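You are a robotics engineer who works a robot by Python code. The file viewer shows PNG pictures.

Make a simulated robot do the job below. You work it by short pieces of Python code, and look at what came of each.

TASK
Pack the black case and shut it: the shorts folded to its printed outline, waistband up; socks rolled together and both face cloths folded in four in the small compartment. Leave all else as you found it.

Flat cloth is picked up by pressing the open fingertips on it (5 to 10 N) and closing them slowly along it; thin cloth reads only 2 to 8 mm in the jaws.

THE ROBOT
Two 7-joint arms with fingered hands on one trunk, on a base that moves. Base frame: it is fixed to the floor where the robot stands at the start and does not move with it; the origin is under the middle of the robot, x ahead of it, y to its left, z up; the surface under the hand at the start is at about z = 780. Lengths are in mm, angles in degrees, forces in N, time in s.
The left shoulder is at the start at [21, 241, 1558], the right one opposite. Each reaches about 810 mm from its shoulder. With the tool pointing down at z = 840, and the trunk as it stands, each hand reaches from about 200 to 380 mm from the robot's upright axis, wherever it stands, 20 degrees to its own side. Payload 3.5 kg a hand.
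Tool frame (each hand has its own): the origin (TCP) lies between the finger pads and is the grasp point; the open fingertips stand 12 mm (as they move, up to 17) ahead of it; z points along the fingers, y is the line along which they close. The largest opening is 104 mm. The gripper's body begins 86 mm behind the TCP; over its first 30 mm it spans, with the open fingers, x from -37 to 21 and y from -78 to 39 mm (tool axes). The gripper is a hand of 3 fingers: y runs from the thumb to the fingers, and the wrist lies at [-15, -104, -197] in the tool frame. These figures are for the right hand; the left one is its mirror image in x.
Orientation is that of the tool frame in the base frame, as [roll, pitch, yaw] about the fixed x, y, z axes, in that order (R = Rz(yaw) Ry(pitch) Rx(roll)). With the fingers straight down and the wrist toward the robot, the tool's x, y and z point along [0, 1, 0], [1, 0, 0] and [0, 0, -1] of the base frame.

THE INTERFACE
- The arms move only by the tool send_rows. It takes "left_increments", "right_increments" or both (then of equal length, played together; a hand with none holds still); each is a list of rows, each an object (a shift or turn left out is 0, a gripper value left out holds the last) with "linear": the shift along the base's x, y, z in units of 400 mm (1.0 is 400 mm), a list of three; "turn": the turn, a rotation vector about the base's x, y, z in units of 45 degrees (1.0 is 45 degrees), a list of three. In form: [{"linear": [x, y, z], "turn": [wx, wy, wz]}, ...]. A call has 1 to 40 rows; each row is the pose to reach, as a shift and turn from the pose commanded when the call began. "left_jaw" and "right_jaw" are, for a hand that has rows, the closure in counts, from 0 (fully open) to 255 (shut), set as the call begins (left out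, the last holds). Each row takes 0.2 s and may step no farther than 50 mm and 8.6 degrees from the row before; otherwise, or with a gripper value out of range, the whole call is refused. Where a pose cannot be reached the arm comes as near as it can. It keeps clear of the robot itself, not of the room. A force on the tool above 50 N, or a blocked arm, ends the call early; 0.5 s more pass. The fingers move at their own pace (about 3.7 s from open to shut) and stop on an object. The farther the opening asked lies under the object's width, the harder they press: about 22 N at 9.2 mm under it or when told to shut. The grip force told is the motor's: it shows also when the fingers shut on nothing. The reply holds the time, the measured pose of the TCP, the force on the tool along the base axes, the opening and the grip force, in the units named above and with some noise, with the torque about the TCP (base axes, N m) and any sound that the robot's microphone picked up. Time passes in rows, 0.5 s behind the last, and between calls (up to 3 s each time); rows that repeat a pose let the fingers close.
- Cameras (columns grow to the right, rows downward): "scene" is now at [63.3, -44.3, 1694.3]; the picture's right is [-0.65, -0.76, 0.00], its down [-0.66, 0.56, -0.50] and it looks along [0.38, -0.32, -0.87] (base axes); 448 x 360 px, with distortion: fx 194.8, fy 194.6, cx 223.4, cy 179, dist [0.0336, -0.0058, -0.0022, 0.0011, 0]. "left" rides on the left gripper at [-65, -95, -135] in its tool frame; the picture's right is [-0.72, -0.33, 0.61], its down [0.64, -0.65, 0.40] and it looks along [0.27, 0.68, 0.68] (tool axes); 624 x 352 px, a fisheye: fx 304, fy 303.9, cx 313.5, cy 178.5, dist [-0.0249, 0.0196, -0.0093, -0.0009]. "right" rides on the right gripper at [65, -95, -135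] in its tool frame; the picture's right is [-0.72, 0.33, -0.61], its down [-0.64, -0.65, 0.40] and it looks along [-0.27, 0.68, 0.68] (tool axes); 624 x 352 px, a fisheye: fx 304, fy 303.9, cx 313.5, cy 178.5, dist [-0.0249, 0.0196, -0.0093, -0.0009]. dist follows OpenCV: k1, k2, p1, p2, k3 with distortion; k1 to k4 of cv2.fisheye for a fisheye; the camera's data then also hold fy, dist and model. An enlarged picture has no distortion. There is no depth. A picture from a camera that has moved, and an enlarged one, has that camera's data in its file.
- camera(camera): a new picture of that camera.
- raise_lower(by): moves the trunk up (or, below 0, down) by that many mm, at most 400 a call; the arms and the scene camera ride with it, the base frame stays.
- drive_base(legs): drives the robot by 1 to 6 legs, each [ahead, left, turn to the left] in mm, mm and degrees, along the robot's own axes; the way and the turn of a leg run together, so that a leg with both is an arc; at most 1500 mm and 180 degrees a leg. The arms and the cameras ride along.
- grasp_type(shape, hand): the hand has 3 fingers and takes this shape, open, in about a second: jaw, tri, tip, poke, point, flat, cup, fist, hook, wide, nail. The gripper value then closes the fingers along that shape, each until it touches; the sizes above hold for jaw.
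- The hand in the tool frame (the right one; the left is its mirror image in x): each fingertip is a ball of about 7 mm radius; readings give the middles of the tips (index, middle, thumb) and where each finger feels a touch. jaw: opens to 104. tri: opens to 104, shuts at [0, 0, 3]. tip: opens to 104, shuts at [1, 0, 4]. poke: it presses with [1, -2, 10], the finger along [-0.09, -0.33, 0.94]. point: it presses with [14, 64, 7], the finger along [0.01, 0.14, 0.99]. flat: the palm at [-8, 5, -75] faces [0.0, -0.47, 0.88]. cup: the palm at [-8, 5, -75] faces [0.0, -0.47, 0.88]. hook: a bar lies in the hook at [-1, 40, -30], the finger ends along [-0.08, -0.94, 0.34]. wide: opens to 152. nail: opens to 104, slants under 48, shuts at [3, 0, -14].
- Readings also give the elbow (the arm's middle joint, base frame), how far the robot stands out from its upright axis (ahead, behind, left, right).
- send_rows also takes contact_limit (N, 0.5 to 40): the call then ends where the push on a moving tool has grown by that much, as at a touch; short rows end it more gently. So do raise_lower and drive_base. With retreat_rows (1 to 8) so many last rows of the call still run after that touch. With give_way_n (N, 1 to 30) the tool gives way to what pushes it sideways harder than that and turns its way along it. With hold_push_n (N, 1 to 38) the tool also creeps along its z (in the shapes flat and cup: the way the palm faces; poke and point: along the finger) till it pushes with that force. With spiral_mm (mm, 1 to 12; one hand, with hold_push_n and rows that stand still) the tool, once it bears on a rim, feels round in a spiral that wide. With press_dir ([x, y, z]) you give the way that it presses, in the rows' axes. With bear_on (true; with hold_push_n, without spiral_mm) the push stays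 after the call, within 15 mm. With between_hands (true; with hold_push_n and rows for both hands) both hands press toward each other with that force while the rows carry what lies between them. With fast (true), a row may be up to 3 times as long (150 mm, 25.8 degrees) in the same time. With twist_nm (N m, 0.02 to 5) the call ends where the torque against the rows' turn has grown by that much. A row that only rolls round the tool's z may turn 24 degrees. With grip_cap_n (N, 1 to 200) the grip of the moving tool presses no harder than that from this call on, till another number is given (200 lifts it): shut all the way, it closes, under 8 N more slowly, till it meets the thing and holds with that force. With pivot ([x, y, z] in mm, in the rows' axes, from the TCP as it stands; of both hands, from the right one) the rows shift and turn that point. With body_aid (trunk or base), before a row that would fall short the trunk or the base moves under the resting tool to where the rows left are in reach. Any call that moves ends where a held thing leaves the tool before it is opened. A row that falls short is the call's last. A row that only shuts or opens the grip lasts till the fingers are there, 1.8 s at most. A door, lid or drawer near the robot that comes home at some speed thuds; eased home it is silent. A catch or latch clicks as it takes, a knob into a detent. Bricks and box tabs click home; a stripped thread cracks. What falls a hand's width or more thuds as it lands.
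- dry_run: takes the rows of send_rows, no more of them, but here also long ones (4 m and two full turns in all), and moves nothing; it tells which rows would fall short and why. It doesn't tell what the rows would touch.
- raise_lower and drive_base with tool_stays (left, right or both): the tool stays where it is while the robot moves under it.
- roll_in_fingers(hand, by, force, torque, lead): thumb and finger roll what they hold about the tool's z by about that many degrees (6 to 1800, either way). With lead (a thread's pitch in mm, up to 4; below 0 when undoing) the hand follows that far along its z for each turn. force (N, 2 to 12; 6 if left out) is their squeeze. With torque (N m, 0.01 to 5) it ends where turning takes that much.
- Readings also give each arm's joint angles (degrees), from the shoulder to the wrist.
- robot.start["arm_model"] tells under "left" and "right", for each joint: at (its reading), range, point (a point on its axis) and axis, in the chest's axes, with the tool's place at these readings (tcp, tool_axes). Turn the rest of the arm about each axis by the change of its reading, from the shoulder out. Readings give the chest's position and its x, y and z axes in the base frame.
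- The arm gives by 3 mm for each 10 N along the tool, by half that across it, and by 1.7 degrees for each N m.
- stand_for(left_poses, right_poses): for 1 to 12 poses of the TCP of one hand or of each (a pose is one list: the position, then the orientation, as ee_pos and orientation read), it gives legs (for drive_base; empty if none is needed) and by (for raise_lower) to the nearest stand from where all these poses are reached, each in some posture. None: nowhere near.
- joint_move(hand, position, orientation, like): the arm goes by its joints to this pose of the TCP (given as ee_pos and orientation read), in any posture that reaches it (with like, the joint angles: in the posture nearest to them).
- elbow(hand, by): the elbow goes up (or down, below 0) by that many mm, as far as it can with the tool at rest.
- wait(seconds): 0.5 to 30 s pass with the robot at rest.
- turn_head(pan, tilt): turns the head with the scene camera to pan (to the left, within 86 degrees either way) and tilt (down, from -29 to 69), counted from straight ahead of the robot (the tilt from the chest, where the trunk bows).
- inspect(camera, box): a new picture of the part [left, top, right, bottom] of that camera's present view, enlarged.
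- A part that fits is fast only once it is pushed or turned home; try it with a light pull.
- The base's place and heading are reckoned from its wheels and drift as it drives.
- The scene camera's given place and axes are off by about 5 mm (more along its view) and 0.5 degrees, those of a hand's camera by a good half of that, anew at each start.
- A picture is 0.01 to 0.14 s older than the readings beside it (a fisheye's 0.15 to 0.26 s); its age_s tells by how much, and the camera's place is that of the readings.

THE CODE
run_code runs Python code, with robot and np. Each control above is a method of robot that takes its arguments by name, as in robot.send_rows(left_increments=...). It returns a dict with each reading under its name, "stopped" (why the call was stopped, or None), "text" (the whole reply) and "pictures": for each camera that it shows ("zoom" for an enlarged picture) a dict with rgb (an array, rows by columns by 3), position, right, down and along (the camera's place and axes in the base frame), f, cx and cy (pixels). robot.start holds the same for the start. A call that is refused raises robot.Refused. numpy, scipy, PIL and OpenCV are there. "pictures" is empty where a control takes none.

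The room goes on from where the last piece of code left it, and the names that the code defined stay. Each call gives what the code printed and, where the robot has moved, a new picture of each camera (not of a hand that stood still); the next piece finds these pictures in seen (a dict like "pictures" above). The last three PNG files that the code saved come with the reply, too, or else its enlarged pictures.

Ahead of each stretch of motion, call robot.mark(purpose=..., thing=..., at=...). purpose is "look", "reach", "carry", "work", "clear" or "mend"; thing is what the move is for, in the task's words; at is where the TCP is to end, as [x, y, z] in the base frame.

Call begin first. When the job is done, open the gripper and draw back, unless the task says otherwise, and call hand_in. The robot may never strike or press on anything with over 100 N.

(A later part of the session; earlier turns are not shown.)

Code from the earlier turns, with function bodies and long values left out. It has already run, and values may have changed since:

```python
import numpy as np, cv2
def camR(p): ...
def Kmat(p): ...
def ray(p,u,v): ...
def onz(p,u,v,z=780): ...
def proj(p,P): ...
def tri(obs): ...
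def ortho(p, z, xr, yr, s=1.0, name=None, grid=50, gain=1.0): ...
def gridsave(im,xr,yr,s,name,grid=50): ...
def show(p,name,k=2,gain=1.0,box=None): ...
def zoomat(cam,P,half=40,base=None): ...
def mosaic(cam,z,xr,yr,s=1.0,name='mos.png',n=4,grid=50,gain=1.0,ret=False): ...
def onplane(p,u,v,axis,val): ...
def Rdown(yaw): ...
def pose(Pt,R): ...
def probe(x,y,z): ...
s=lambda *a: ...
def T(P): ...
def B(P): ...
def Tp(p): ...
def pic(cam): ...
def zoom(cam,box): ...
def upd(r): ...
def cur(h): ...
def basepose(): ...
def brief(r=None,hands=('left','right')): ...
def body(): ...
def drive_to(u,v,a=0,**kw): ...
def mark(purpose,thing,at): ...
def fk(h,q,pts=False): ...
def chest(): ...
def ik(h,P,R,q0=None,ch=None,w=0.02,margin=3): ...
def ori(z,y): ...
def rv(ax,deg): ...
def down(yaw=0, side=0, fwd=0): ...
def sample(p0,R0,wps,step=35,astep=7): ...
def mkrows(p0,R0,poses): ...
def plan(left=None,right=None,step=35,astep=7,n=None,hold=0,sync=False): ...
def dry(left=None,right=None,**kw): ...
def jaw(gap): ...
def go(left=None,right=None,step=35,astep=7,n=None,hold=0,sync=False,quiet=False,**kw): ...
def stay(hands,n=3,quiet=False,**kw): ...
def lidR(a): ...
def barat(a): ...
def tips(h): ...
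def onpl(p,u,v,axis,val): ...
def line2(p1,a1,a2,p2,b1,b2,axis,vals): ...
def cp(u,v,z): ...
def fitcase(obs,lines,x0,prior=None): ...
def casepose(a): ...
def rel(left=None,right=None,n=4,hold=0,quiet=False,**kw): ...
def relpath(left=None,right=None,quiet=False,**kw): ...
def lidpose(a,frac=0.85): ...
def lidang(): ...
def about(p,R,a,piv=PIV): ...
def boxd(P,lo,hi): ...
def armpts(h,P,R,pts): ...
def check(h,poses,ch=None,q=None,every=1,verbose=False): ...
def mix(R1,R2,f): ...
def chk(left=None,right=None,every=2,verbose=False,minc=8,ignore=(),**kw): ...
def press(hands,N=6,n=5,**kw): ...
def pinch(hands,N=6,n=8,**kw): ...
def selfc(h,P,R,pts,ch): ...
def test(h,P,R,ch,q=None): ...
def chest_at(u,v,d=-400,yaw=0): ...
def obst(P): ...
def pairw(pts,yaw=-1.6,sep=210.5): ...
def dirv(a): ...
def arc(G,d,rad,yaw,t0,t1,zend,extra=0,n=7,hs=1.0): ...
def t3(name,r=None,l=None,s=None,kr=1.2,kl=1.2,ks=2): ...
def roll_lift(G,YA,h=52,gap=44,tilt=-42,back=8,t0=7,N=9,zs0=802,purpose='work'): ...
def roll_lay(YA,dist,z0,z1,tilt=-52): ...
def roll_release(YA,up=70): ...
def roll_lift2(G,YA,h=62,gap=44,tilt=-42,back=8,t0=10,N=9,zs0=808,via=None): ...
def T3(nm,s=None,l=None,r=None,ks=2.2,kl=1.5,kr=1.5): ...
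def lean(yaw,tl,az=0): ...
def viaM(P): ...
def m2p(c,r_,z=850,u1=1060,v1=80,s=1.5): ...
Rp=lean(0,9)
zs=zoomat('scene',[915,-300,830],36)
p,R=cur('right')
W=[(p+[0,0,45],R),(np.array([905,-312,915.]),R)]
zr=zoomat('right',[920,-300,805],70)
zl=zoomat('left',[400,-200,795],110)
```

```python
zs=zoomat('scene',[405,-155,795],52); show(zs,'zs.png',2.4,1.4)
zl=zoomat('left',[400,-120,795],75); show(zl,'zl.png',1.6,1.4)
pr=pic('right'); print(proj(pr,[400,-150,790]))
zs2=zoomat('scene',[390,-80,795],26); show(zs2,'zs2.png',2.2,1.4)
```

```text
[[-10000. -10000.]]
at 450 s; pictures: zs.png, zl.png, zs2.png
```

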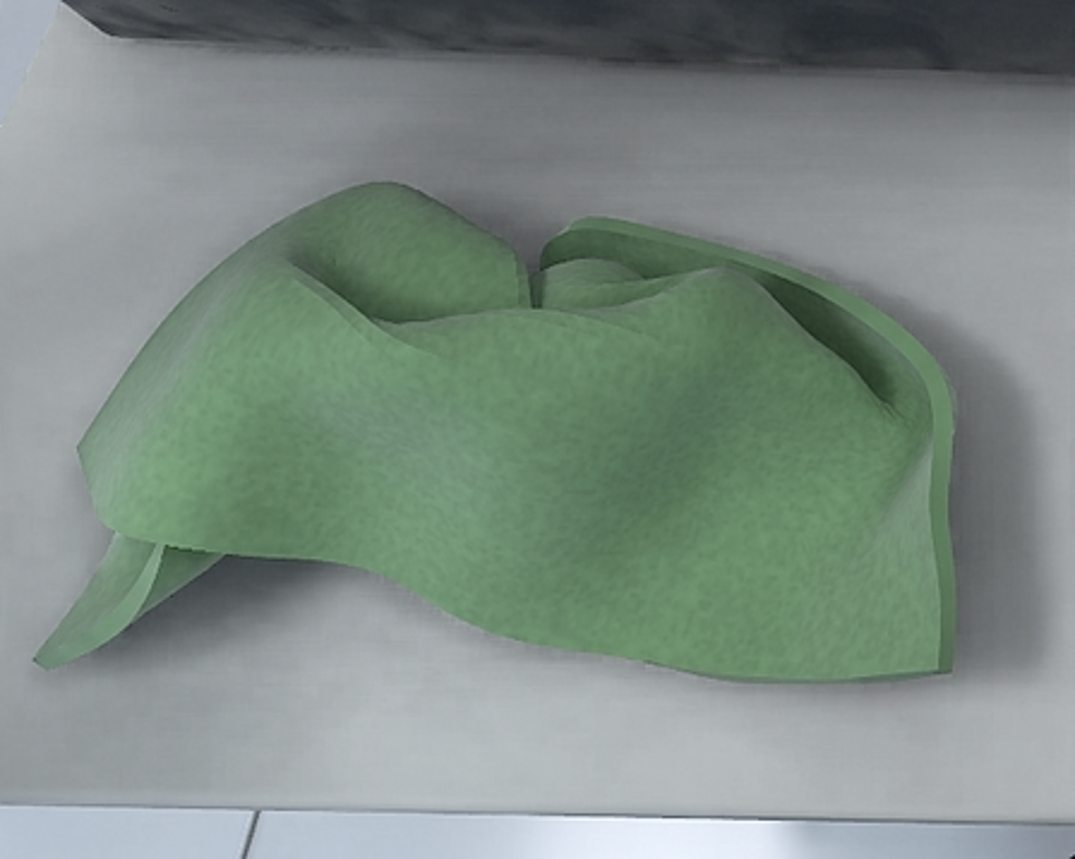

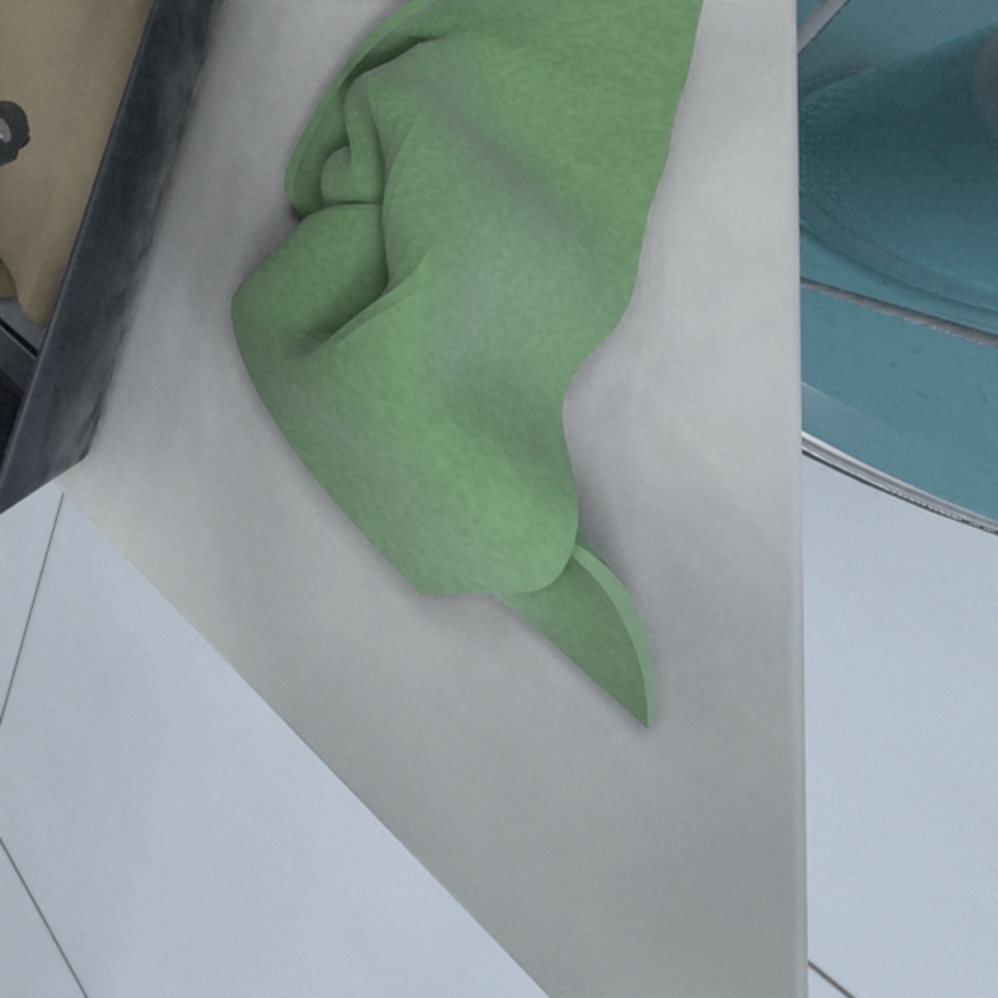

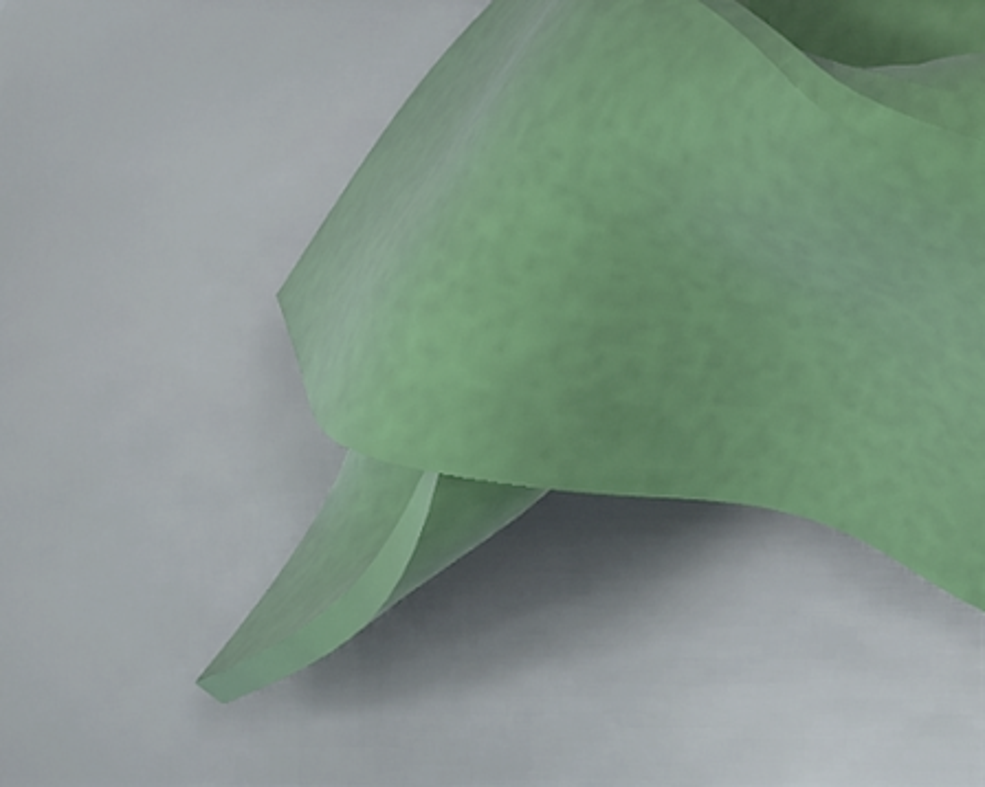

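```python
zl=zoomat('left',[400,-200,795],110)
C1=T3('C1',s=(945,671),l=(703,135),ks=2.4)
T3('C2?',s=(78,448),l=(480,616),ks=2.4)
T3('C3',s=(38,662),l=(660,719),ks=2.4)
ch=chest_at(10,-380,-320,0)
for P,R in (([365,-250,795],down(55)),([365,-250,900],down(55)),([430,-330,1100],down(30,0,25)),([480,-430,1170],down(5,0,45))):
    print(P,test('right',P,R,ch,np.array([30,30,-30,110,50,-60,0.])))
for P,R in (([400,-50,1000],down(-30)),([420,-120,1000],down(-40,0,20)),([470,-390,900],ori([0.2,-1,0],[1,0.2,0])),([470,-390,900],ori([0.6,-1,-0.2],[1,0.6,0]))):
    print(P,test('left',P,R,ch,np.array([30,30,-30,110,50,-60,0.])))
```

```text
C1 [ 352.4 -258.5  812.3] [1.5, 1.5]
C2? [401.3 -48.  795.9] [1.4, 1.4]
C3 [357.8 -53.8 791.4] [1.5, 1.5]
[365, -250, 795] err 0 q [ 26  -2 -60  90  13 -65   7] self (-6, 'fore') {}
[365, -250, 900] err 0 q [ 35  -2 -60 103  19 -83  14] self (20, 'fore') {}
[430, -330, 1100] err 0 q [ 42   0 -47 131   4 -98  28] self (46, 'fore') {}
[480, -430, 1170] err 0 q [ 37   0 -41 138 -26 -93  26] self (28, 'fore') {}
[400, -50, 1000] err 0 q [  6  53  12 128  67 -85  -2] self (165, 'cam') {}
[420, -120, 1000] err 0 q [ -1  44  12 131  69 -66 -16] self (142, 'cam') {}
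[470, -390, 900] err 0 q [ -1  -4 -10  90  93 -32  -9] self (-20, 'fore') {}
[470, -390, 900] err 0 q [-12 -17 -10 101  50 -16  14] self (-50, 'fore') {}
at 450 s; pictures: 945_zoom.png
```

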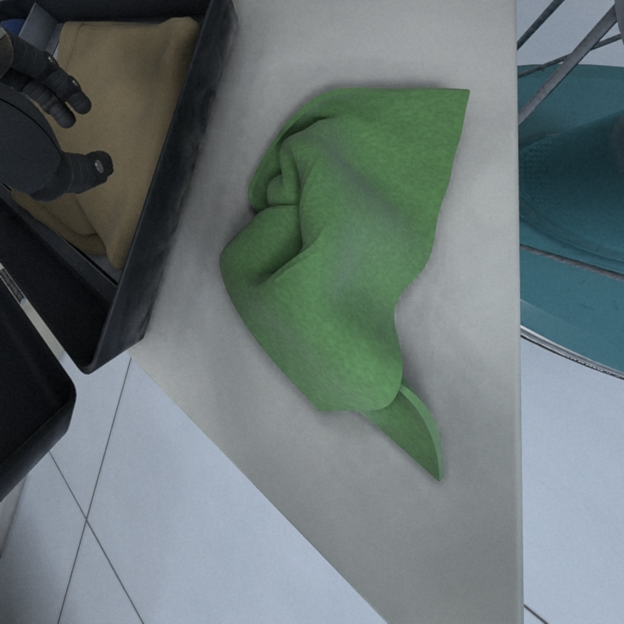

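```python
q0=np.array([30,30,-30,110,50,-60,0.])
for b in ((-20,-300),(0,-260),(-40,-380)):
    ch=chest_at(*b,-320,0); print(b)
    for P,R in (([367,-245,800],down(50,0,15)),([367,-245,900],down(50,0,15)),([430,-300,1100],down(30,0,25))):
        print(' ',P,test('right',P,R,ch,q0))
ch=chest_at(0,-680,-320,0)
for P,R in (([520,-660,1170],down(10,0,40)),([520,-660,1170],down(40,0,45)),([520,-810,1080],down(10,0,20)),([560,-810,800],down(20))):
    print(P,test('right',P,R,ch,q0))
for P,R in (([520,-600,900],ori([0.3,-1,0],[1,0.3,0])),([520,-600,900],ori([0.6,-1,-0.3],[1,0.6,0])),([520,-600,900],ori([0.1,-1,-0.5],[1,0.1,0])),([520,-550,1080],down(-10,0,20)),([560,-550,800],down(-20))):
    print(P,test('left',P,R,ch,q0))
```

```text
(-20, -300)
  [367, -245, 800] err 0 q [ 13  11 -47 102  15 -47  -1] self (-2, 'fore') {}
  [367, -245, 900] err 0 q [ 21  12 -49 117  17 -66   7] self (17, 'fore') {}
  [430, -300, 1100] err 0 q [ 43   9 -39 132  14 -93  26] self (66, 'fore') {}
(0, -260)
  [367, -245, 800] err 0 q [  9  18 -45 109  18 -47  -3] self (10, 'fore') {}
  [367, -245, 900] err 0 q [ 17  19 -45 125  19 -66   6] self (21, 'fore') {}
  [430, -300, 1100] err 0 q [ 40  15 -35 139  19 -95  27] self (56, 'fore') {}
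(-40, -380)
  [367, -245, 800] err 0 q [ 20  -2 -51  87   9 -46   3] self (-21, 'fore') {}
  [367, -245, 900] err 0 q [ 28  -1 -53 102  11 -64  10] self (6, 'fore') {}
  [430, -300, 1100] err 0 q [ 47  -3 -46 117   5 -90  28] self (64, 'fore') {}
[520, -660, 1170] err 0 q [ 48  -5 -43 119 -17 -90  32] self (64, 'fore') {}
[520, -660, 1170] err 0 q [ 44   9 -30 121  24 -64  13] self (94, 'fore') {}
[520, -810, 1080] err 0 q [ 43  20 -29 125  15 -94  30] self (114, 'fore') {}
[560, -810, 800] err 0 q [ 36  16 -37  78  23 -59  12] self (108, 'fore') {}
[520, -600, 900] err 0 q [  7  -4   4  83  93 -40  -8] self (9, 'fore') {}
[520, -600, 900] err 0 q [  0 -10   0 100  45 -28  25] self (-26, 'fore') {}
[520, -600, 900] err 0 q [ 14  14 -12  94  60 -44  25] self (83, 'fore') {}
[520, -550, 1080] err 0 q [ 43  20 -29 125  15 -94  30] self (114, 'fore') {}
[560, -550, 800] err 0 q [ 36  16 -37  78  23 -59  12] self (108, 'fore') {}
at 450 s; pictures: none, as the robot has not moved
```

```python
mark('reach','green face cloth',[367,-245,800])
r=drive_to(-10,-295,0); brief(r,[])
r=upd(robot.raise_lower(by=165)); brief(r); body()
zs=zoomat('scene',[400,-170,795],50); show(zs,'zs.png',2.2,1.4)
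zl=zoomat('left',[400,-170,795],70); show(zl,'zl.png',1.5,1.4)
```

```text
left [ 435.7 -181.4 1102.1] z [   0    0 -100] y [ 65 -76   0] F [0.  1.2 0.3] gap 32.2 g 0.1 q [ 70  38 -42 121  72 -92  18] elb [ 284.3  112.7 1134. ]
right [ 758.9 -397.  1147.5] z [ 25  -3 -97] y [ 96 -16  25] F [0.5 0.2 0.4] gap 80.9 g 0.1 q [ 99  -5 -59  23  32 -62  40] elb [ 350.3 -485.3 1257. ]
base [  -5.2 -299.3    0.5] chest [  33.  -297.4 1229.8] pitch 6.3 travel [-326.0, 428.0] out [830.0, 240.0, 480.0, 300.0] head [-9.9, 55.0] t 454.0
at 454 s; pictures: scene, right, left, zs.png, zl.png
```

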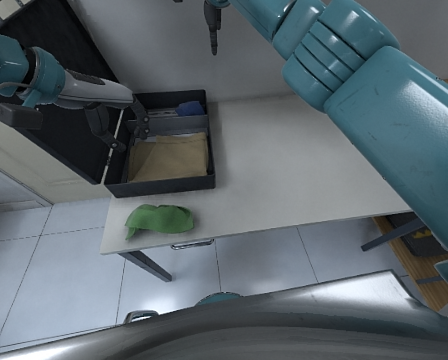

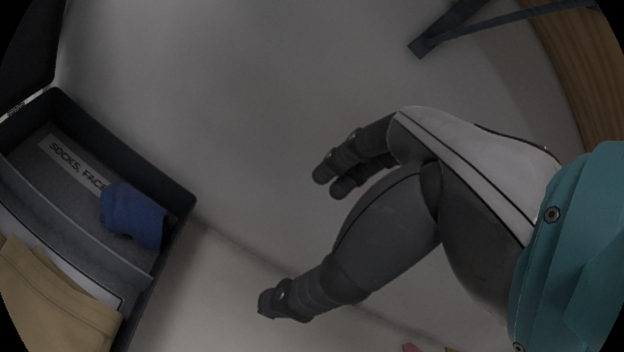

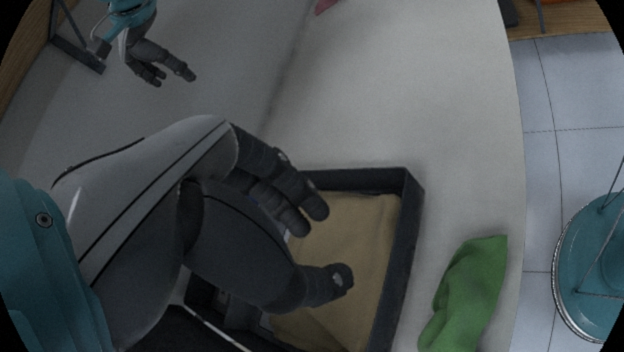

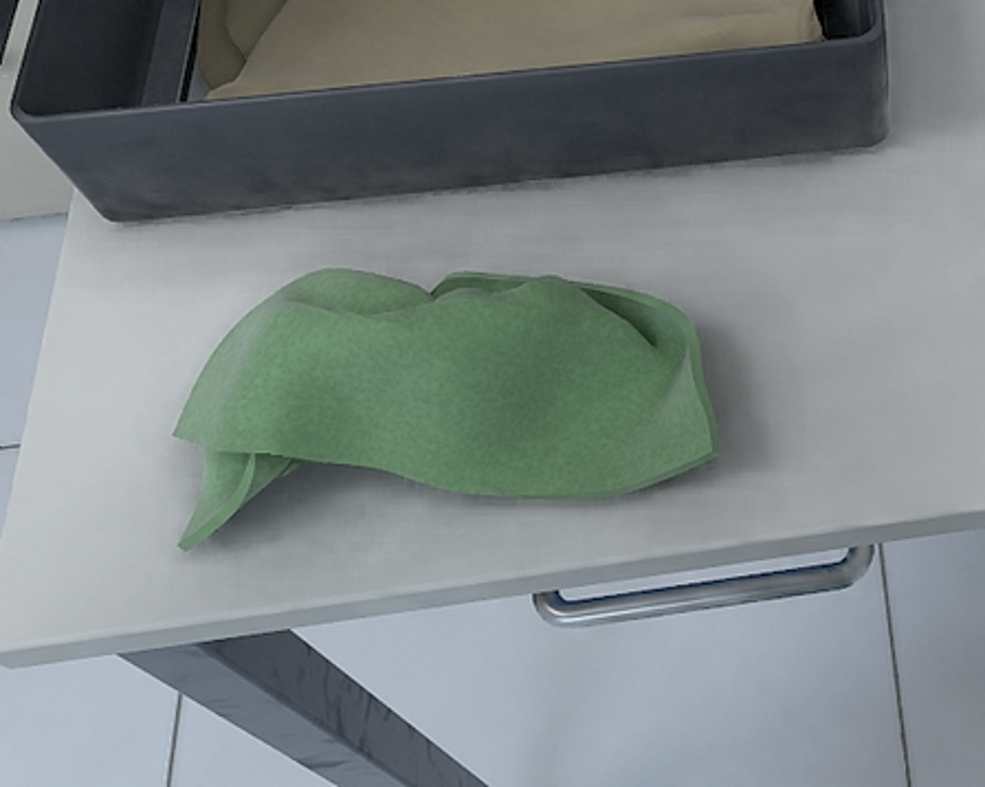

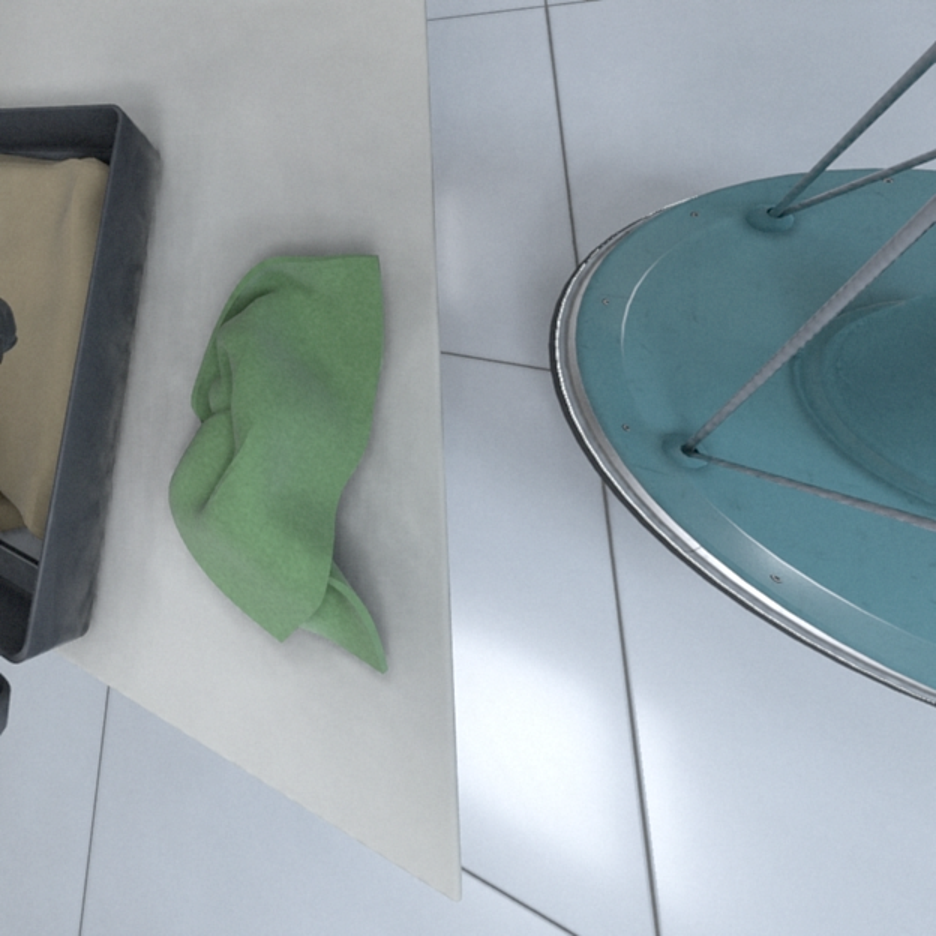

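```python
C1=T3('C1',s=(716,455),l=(379,256),ks=2.2)
C2=T3('C2',s=(174,434),l=(282,641),ks=2.2)
G=np.array([C1[0]+14,C1[1]+13,800.]); Rg=down(48,0,15)
W=[(np.array([540,-400,1000.]),down(25,0,15)),(G+[-6,-14,75],Rg)]
if chk(None,W+[(G,Rg)],step=40):
    go(None,W,step=38,right_jaw=jaw(48))
    zr=zoomat('right',C1+[20,20,0],80); show(zr,'zr.png',1.5,1.4)
    zs=zoomat('scene',C1+[0,0,10],25); show(zs,'zs.png',2.2,1.4)
    zl=zoomat('left',C1,40); show(zl,'zl.png',1.5,1.4)
```

```text
C1 [ 353.6 -259.1  812.6] [0.2, 0.2]
C2 [404.  -49.3 796.4] [0.2, 0.2]
right ikerr 0 {'table': (43, 'thumb', 14)} q [ 40  25 -82 109   1 -47  47]
dry 15 rows: every row is in reach
right [ 362.  -259.3  876.3] z [ 18  19 -97] y [65 71 26] F [ 0.  -0.6  0.6] gap 47.7 g 0.1 q [ 44  29 -79 123   9 -59  45] elb [ 230.  -657.7 1014. ]
at 458 s; pictures: scene, right, zr.png, zs.png, zl.png
```

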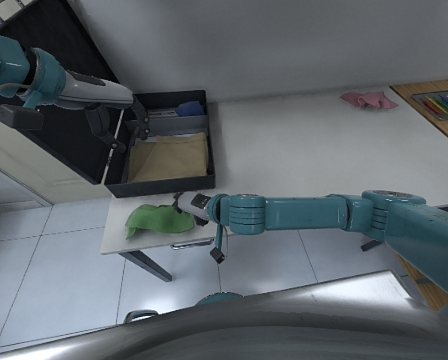

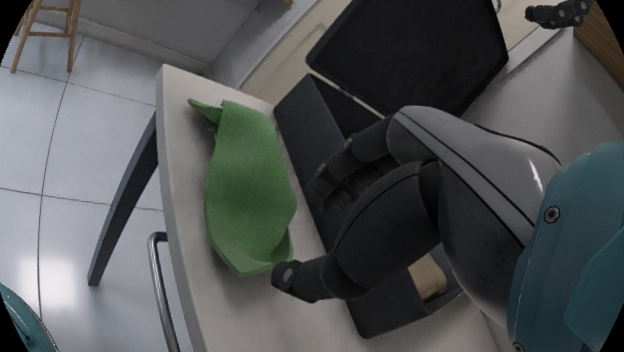

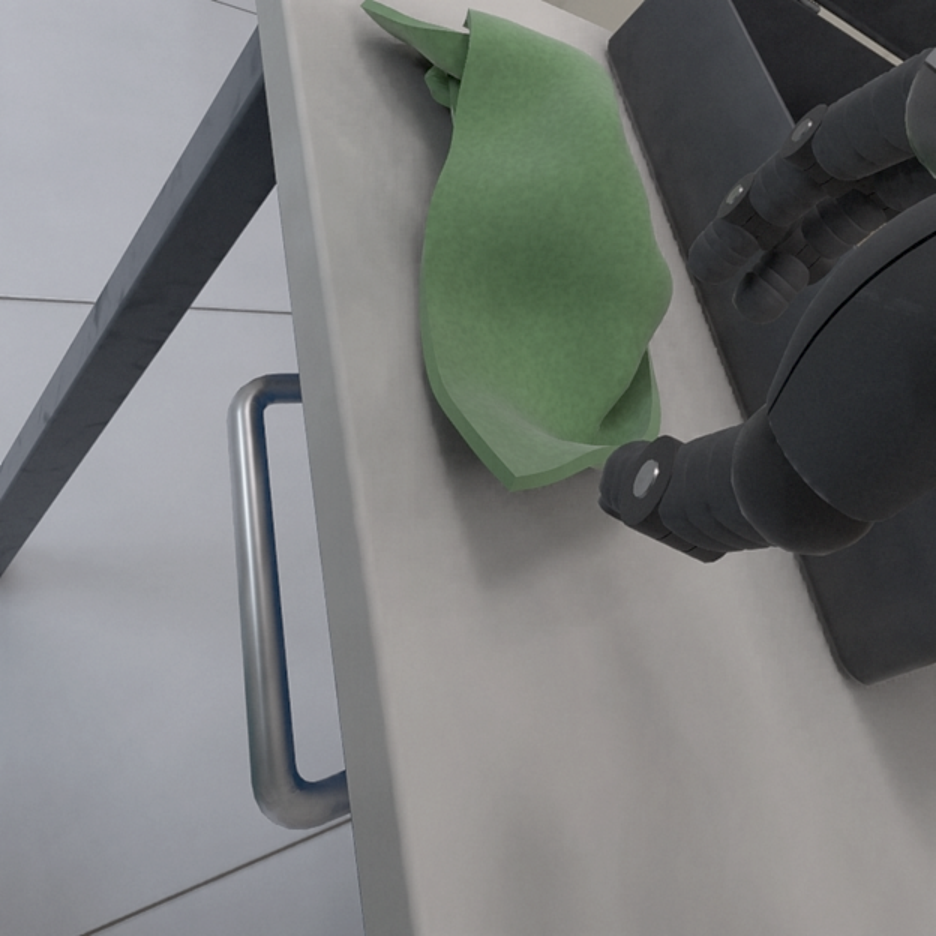

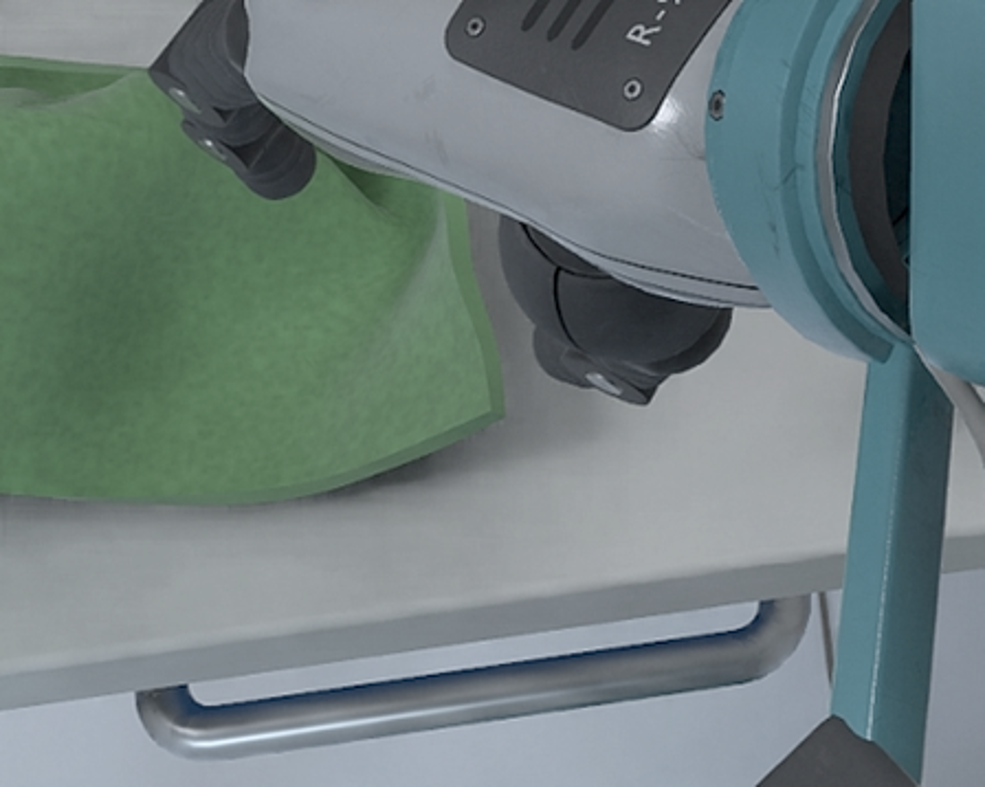

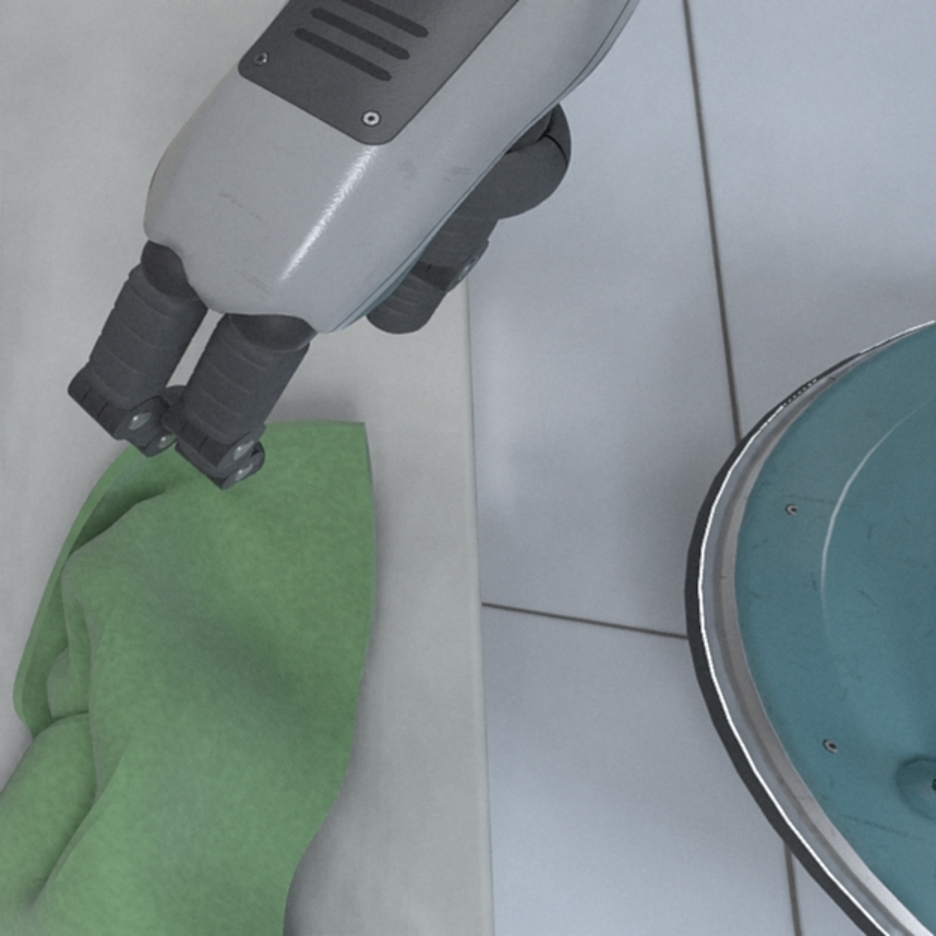

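```python
C1=T3('C1',s=(499,414),l=(364,423),r=(517,482),ks=2.2)
G=np.array([C1[0]+14,C1[1]+14,802.]); Rg=down(55,0,15)
W=[(G+[-4,-8,20],Rg),(G,Rg)]
if chk(None,W,step=18):
    go(None,W,step=18,hold=1)
    mark('carry','green face cloth',[520,-660,1170])
    stay('right',8,right_jaw=255)
    go(None,[(G+[4,-8,45],Rg)],step=18)
    zr=zoomat('right',G+[0,0,30],90); show(zr,'zr.png',1.5,1.4)
    zl=zoomat('left',G+[0,30,30],60); show(zl,'zl.png',1.5,1.4)
```

```text
C1 [ 353.4 -259.2  817.1] [1.0, 1.2, 1.6]
right ikerr 0 {'table': (45, 'thumb', 4)} q [ 43  27 -84 107   9 -41  40]
dry 5 rows: every row is in reach
right [ 366.8 -245.1  802.3] z [ 15  21 -97] y [55 79 26] F [-0.4 -0.9  0.8] gap 47.7 g 0.2 q [ 43  27 -84 107  10 -41  40] elb [ 225.7 -647.4 1006. ]
right [ 366.8 -245.3  802.6] z [ 15  21 -97] y [55 79 26] F [-0.3 -0.8  0.7] gap 0.0 g 22.0 q [ 43  27 -84 108  10 -41  40] elb [ 225.7 -647.4 1006. ]
right [ 372.  -252.8  846.9] z [ 15  21 -97] y [55 79 26] F [ 0.9 -0.4 -0.1] gap 0.0 g 22.4 q [ 48  29 -83 115  15 -46  40] elb [ 241.8 -660.1 1027. ]
at 465 s; pictures: scene, right, zr.png, zl.png
```

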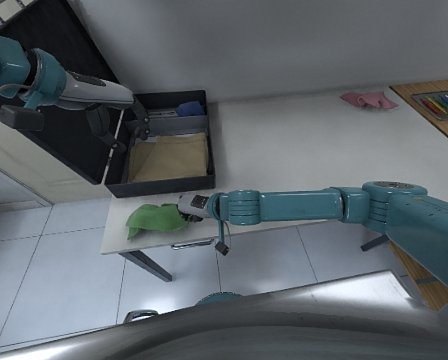

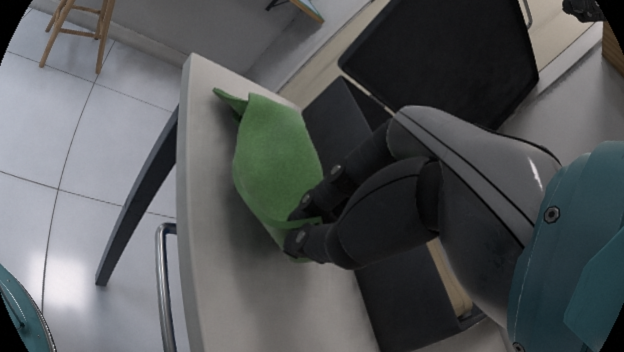

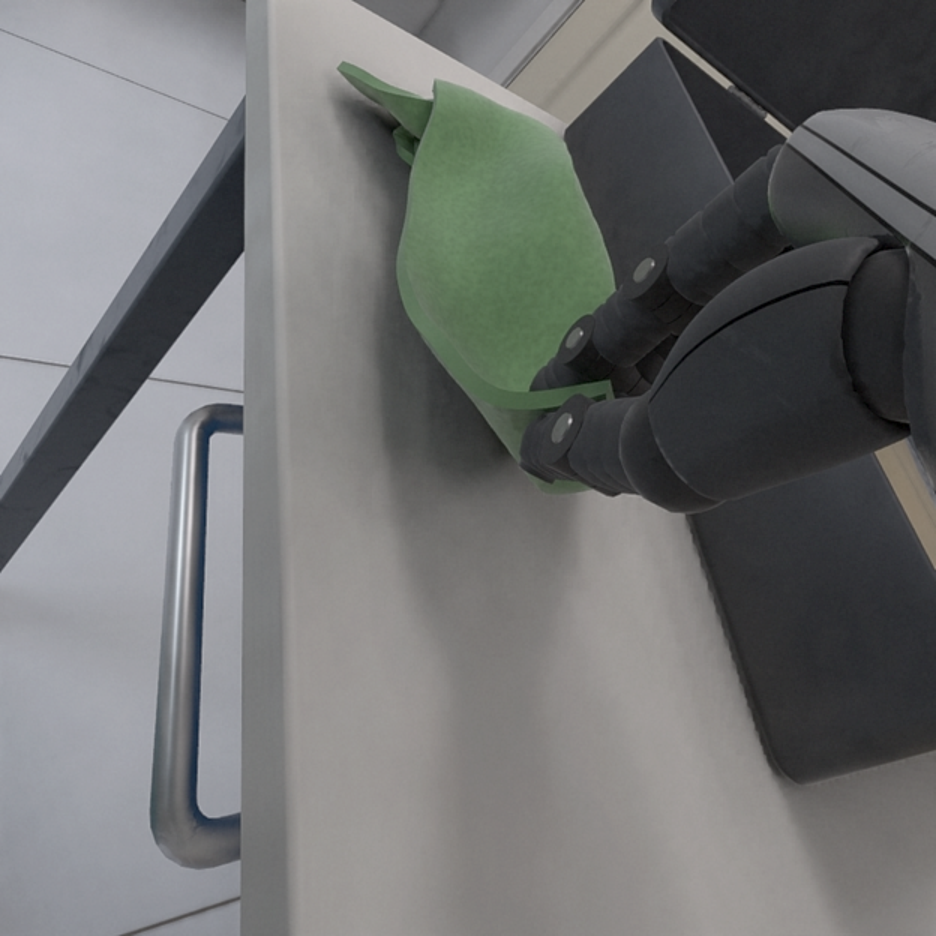

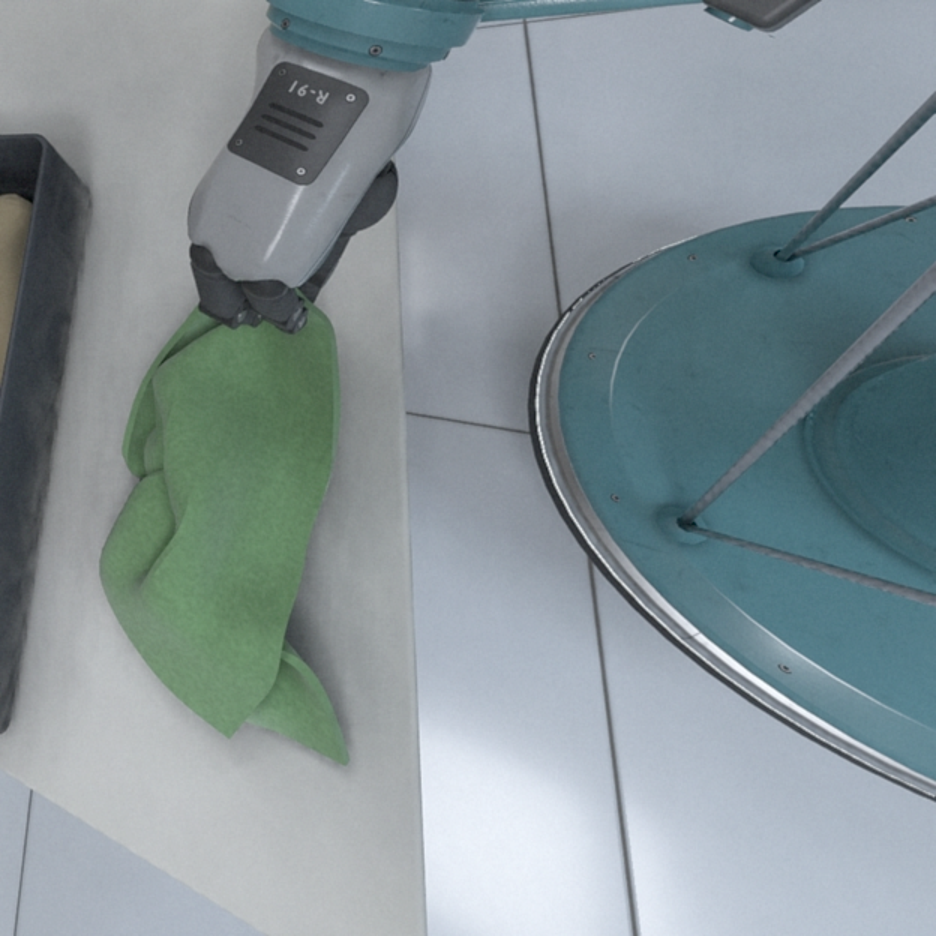

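```python
Rw=[(np.array([395,-300,960.]),down(45,0,20)),(np.array([440,-350,1165.]),down(22,0,42))]
Lw=[(np.array([430,-90,1040.]),down(-45,0,15))]
if chk(Lw,Rw,step=35):
    go(Lw,Rw,step=32,left_jaw=jaw(50))
    r=drive_to(30,-660,0); brief(r); body()
    p,R=cur('right')
    zs=zoomat('scene',p+[0,0,-170],70); show(zs,'zs.png',2.2,1.4)
    pl=pic('left'); show(pl,'l.png',1.6,1.4)
```

```text
left ikerr 0 {} q [ 35  65 -25 130  73 -57   5]
right ikerr 30 {} q [ 69  32 -58 141  13 -87  60]
dry 10 rows: right hand would fall short: row 8, 9, 10 (row 8: joint 4 at its end (1 is at the shoulder); short by 23.0 mm and 3.0 degrees; the last pose is in reach with the trunk moved by 100.0 mm; with body_aid the robot looks for a place from which the rows are in reach)
at 465 s; pictures: scene
```

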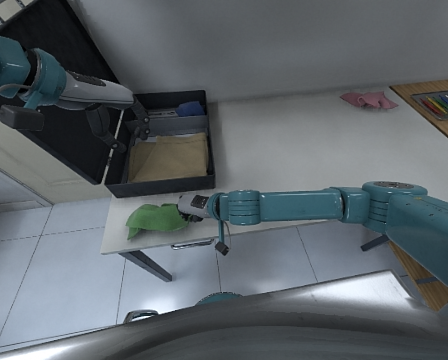

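```python
Rw=[(np.array([395,-290,960.]),down(45,0,20)),(np.array([455,-315,1165.]),down(28,0,36))]
Lw=[(np.array([430,-80,1040.]),down(-45,0,15))]
if chk(Lw,Rw,step=35):
    go(Lw,Rw,step=32,left_jaw=jaw(50))
    r=drive_to(35,-680,0); brief(r); body()
    p,R=cur('right')
    zs=zoomat('scene',p+[0,0,-170],70); show(zs,'zs.png',2.2,1.4)
    pl=pic('left'); show(pl,'l.png',1.6,1.4)
```

```text
left ikerr 0 {} q [ 33  67 -23 130  75 -55   3]
right ikerr 0 {} q [ 71  30 -57 138  22 -85  58]
dry 10 rows: every row is in reach
left [ 430.1  -79.8 1040.3] z [ 18 -18 -97] y [ 69 -68  26] F [0.2 0.8 0.6] gap 49.3 g 0.1 q [ 33  67 -23 130  75 -56   3] elb [ 132.1  216.  1126. ]
right [ 454.4 -315.7 1165.2] z [ 52  28 -81] y [71 38 59] F [ 1.5 -0.1  0.4] gap 0.0 g 21.5 q [ 71  30 -56 138  22 -84  57] elb [ 306.2 -668.3 1128. ]
left [ 471.7 -451.8 1040.4] z [ 18 -19 -97] y [ 68 -68  26] F [-0.4  0.8  0.9] gap 49.3 g 0.1 q [ 33  66 -23 130  75 -56   3] elb [ 175.1 -155.5 1125. ]
right [ 494.7 -687.1 1165.2] z [ 52  28 -81] y [71 38 59] F [ 1.6 -0.7  0.7] gap 0.0 g 21.7 q [ 71  30 -56 138  22 -84  57] elb [  345.3 -1040.7  1128. ]
base [  33.4 -671.2    0. ] chest [  72.4 -667.3 1231.9] pitch 6.2 travel [-326.0, 428.0] out [490.0, 240.0, 590.0, 440.0] head [-9.9, 55.0] t 469.9
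at 470 s; pictures: scene, right, left, zs.png, l.png
```

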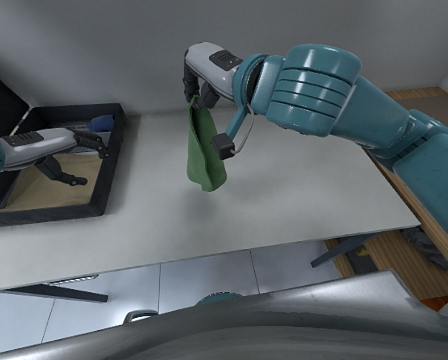

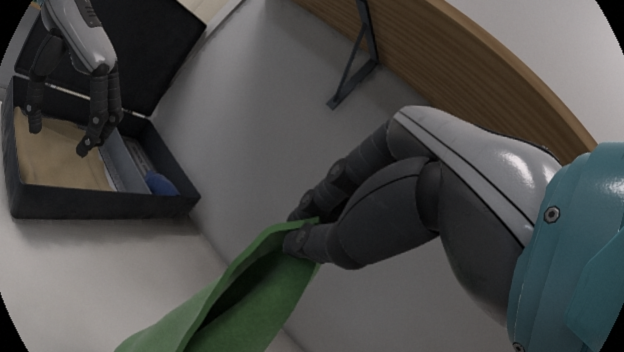

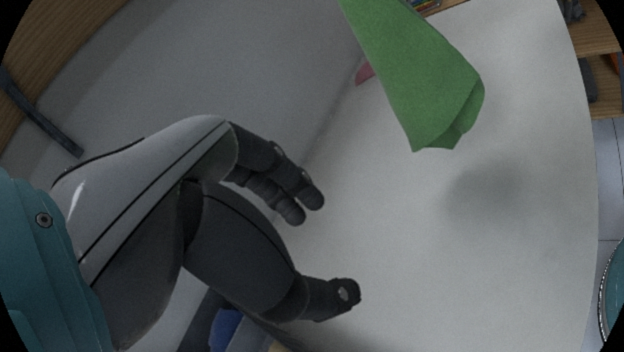

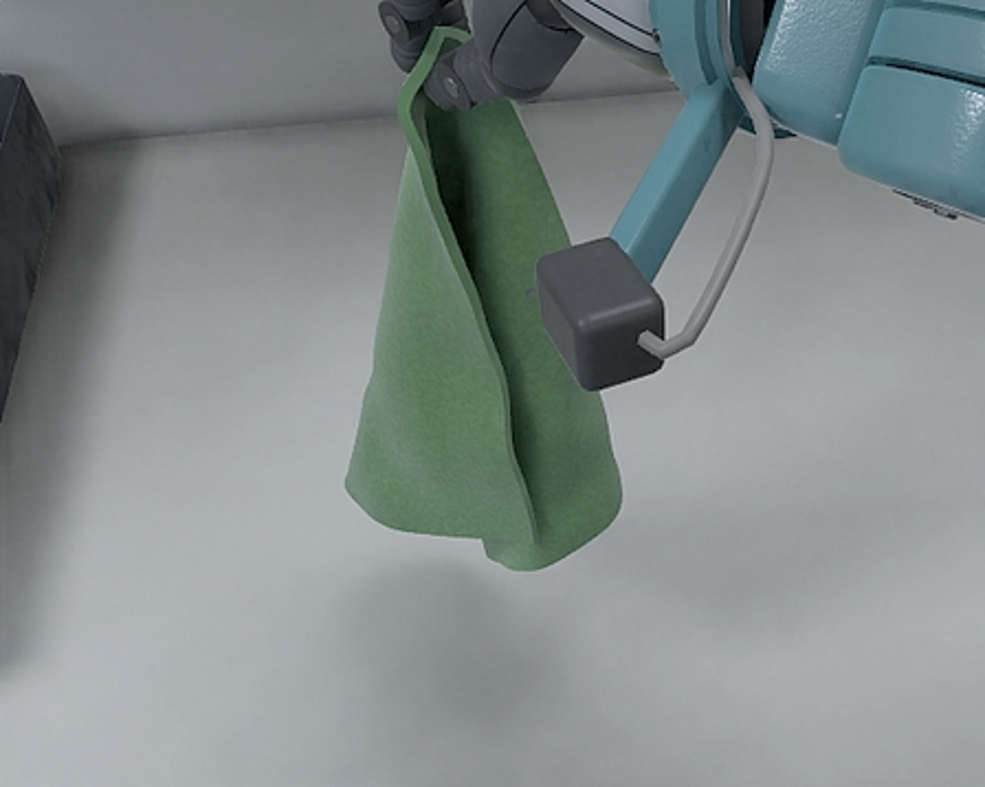

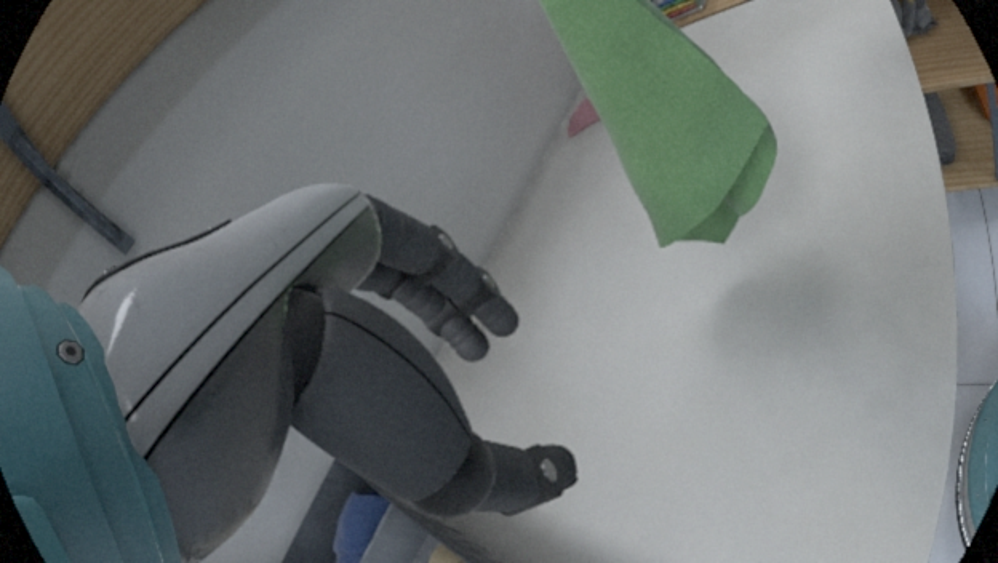

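```python
zs=zoomat('scene',p+[0,0,-220],36); show(zs,'zs.png',2.2,1.4)
zl=zoom('left',[380,30,520,170]); show(zl,'zl.png',1.5,1.4)
pr=pic('right'); print(proj(pr,p+[-30,0,-230]))
```

```text
[[121.6 396.3]]
at 474 s; pictures: zs.png, zl.png
```

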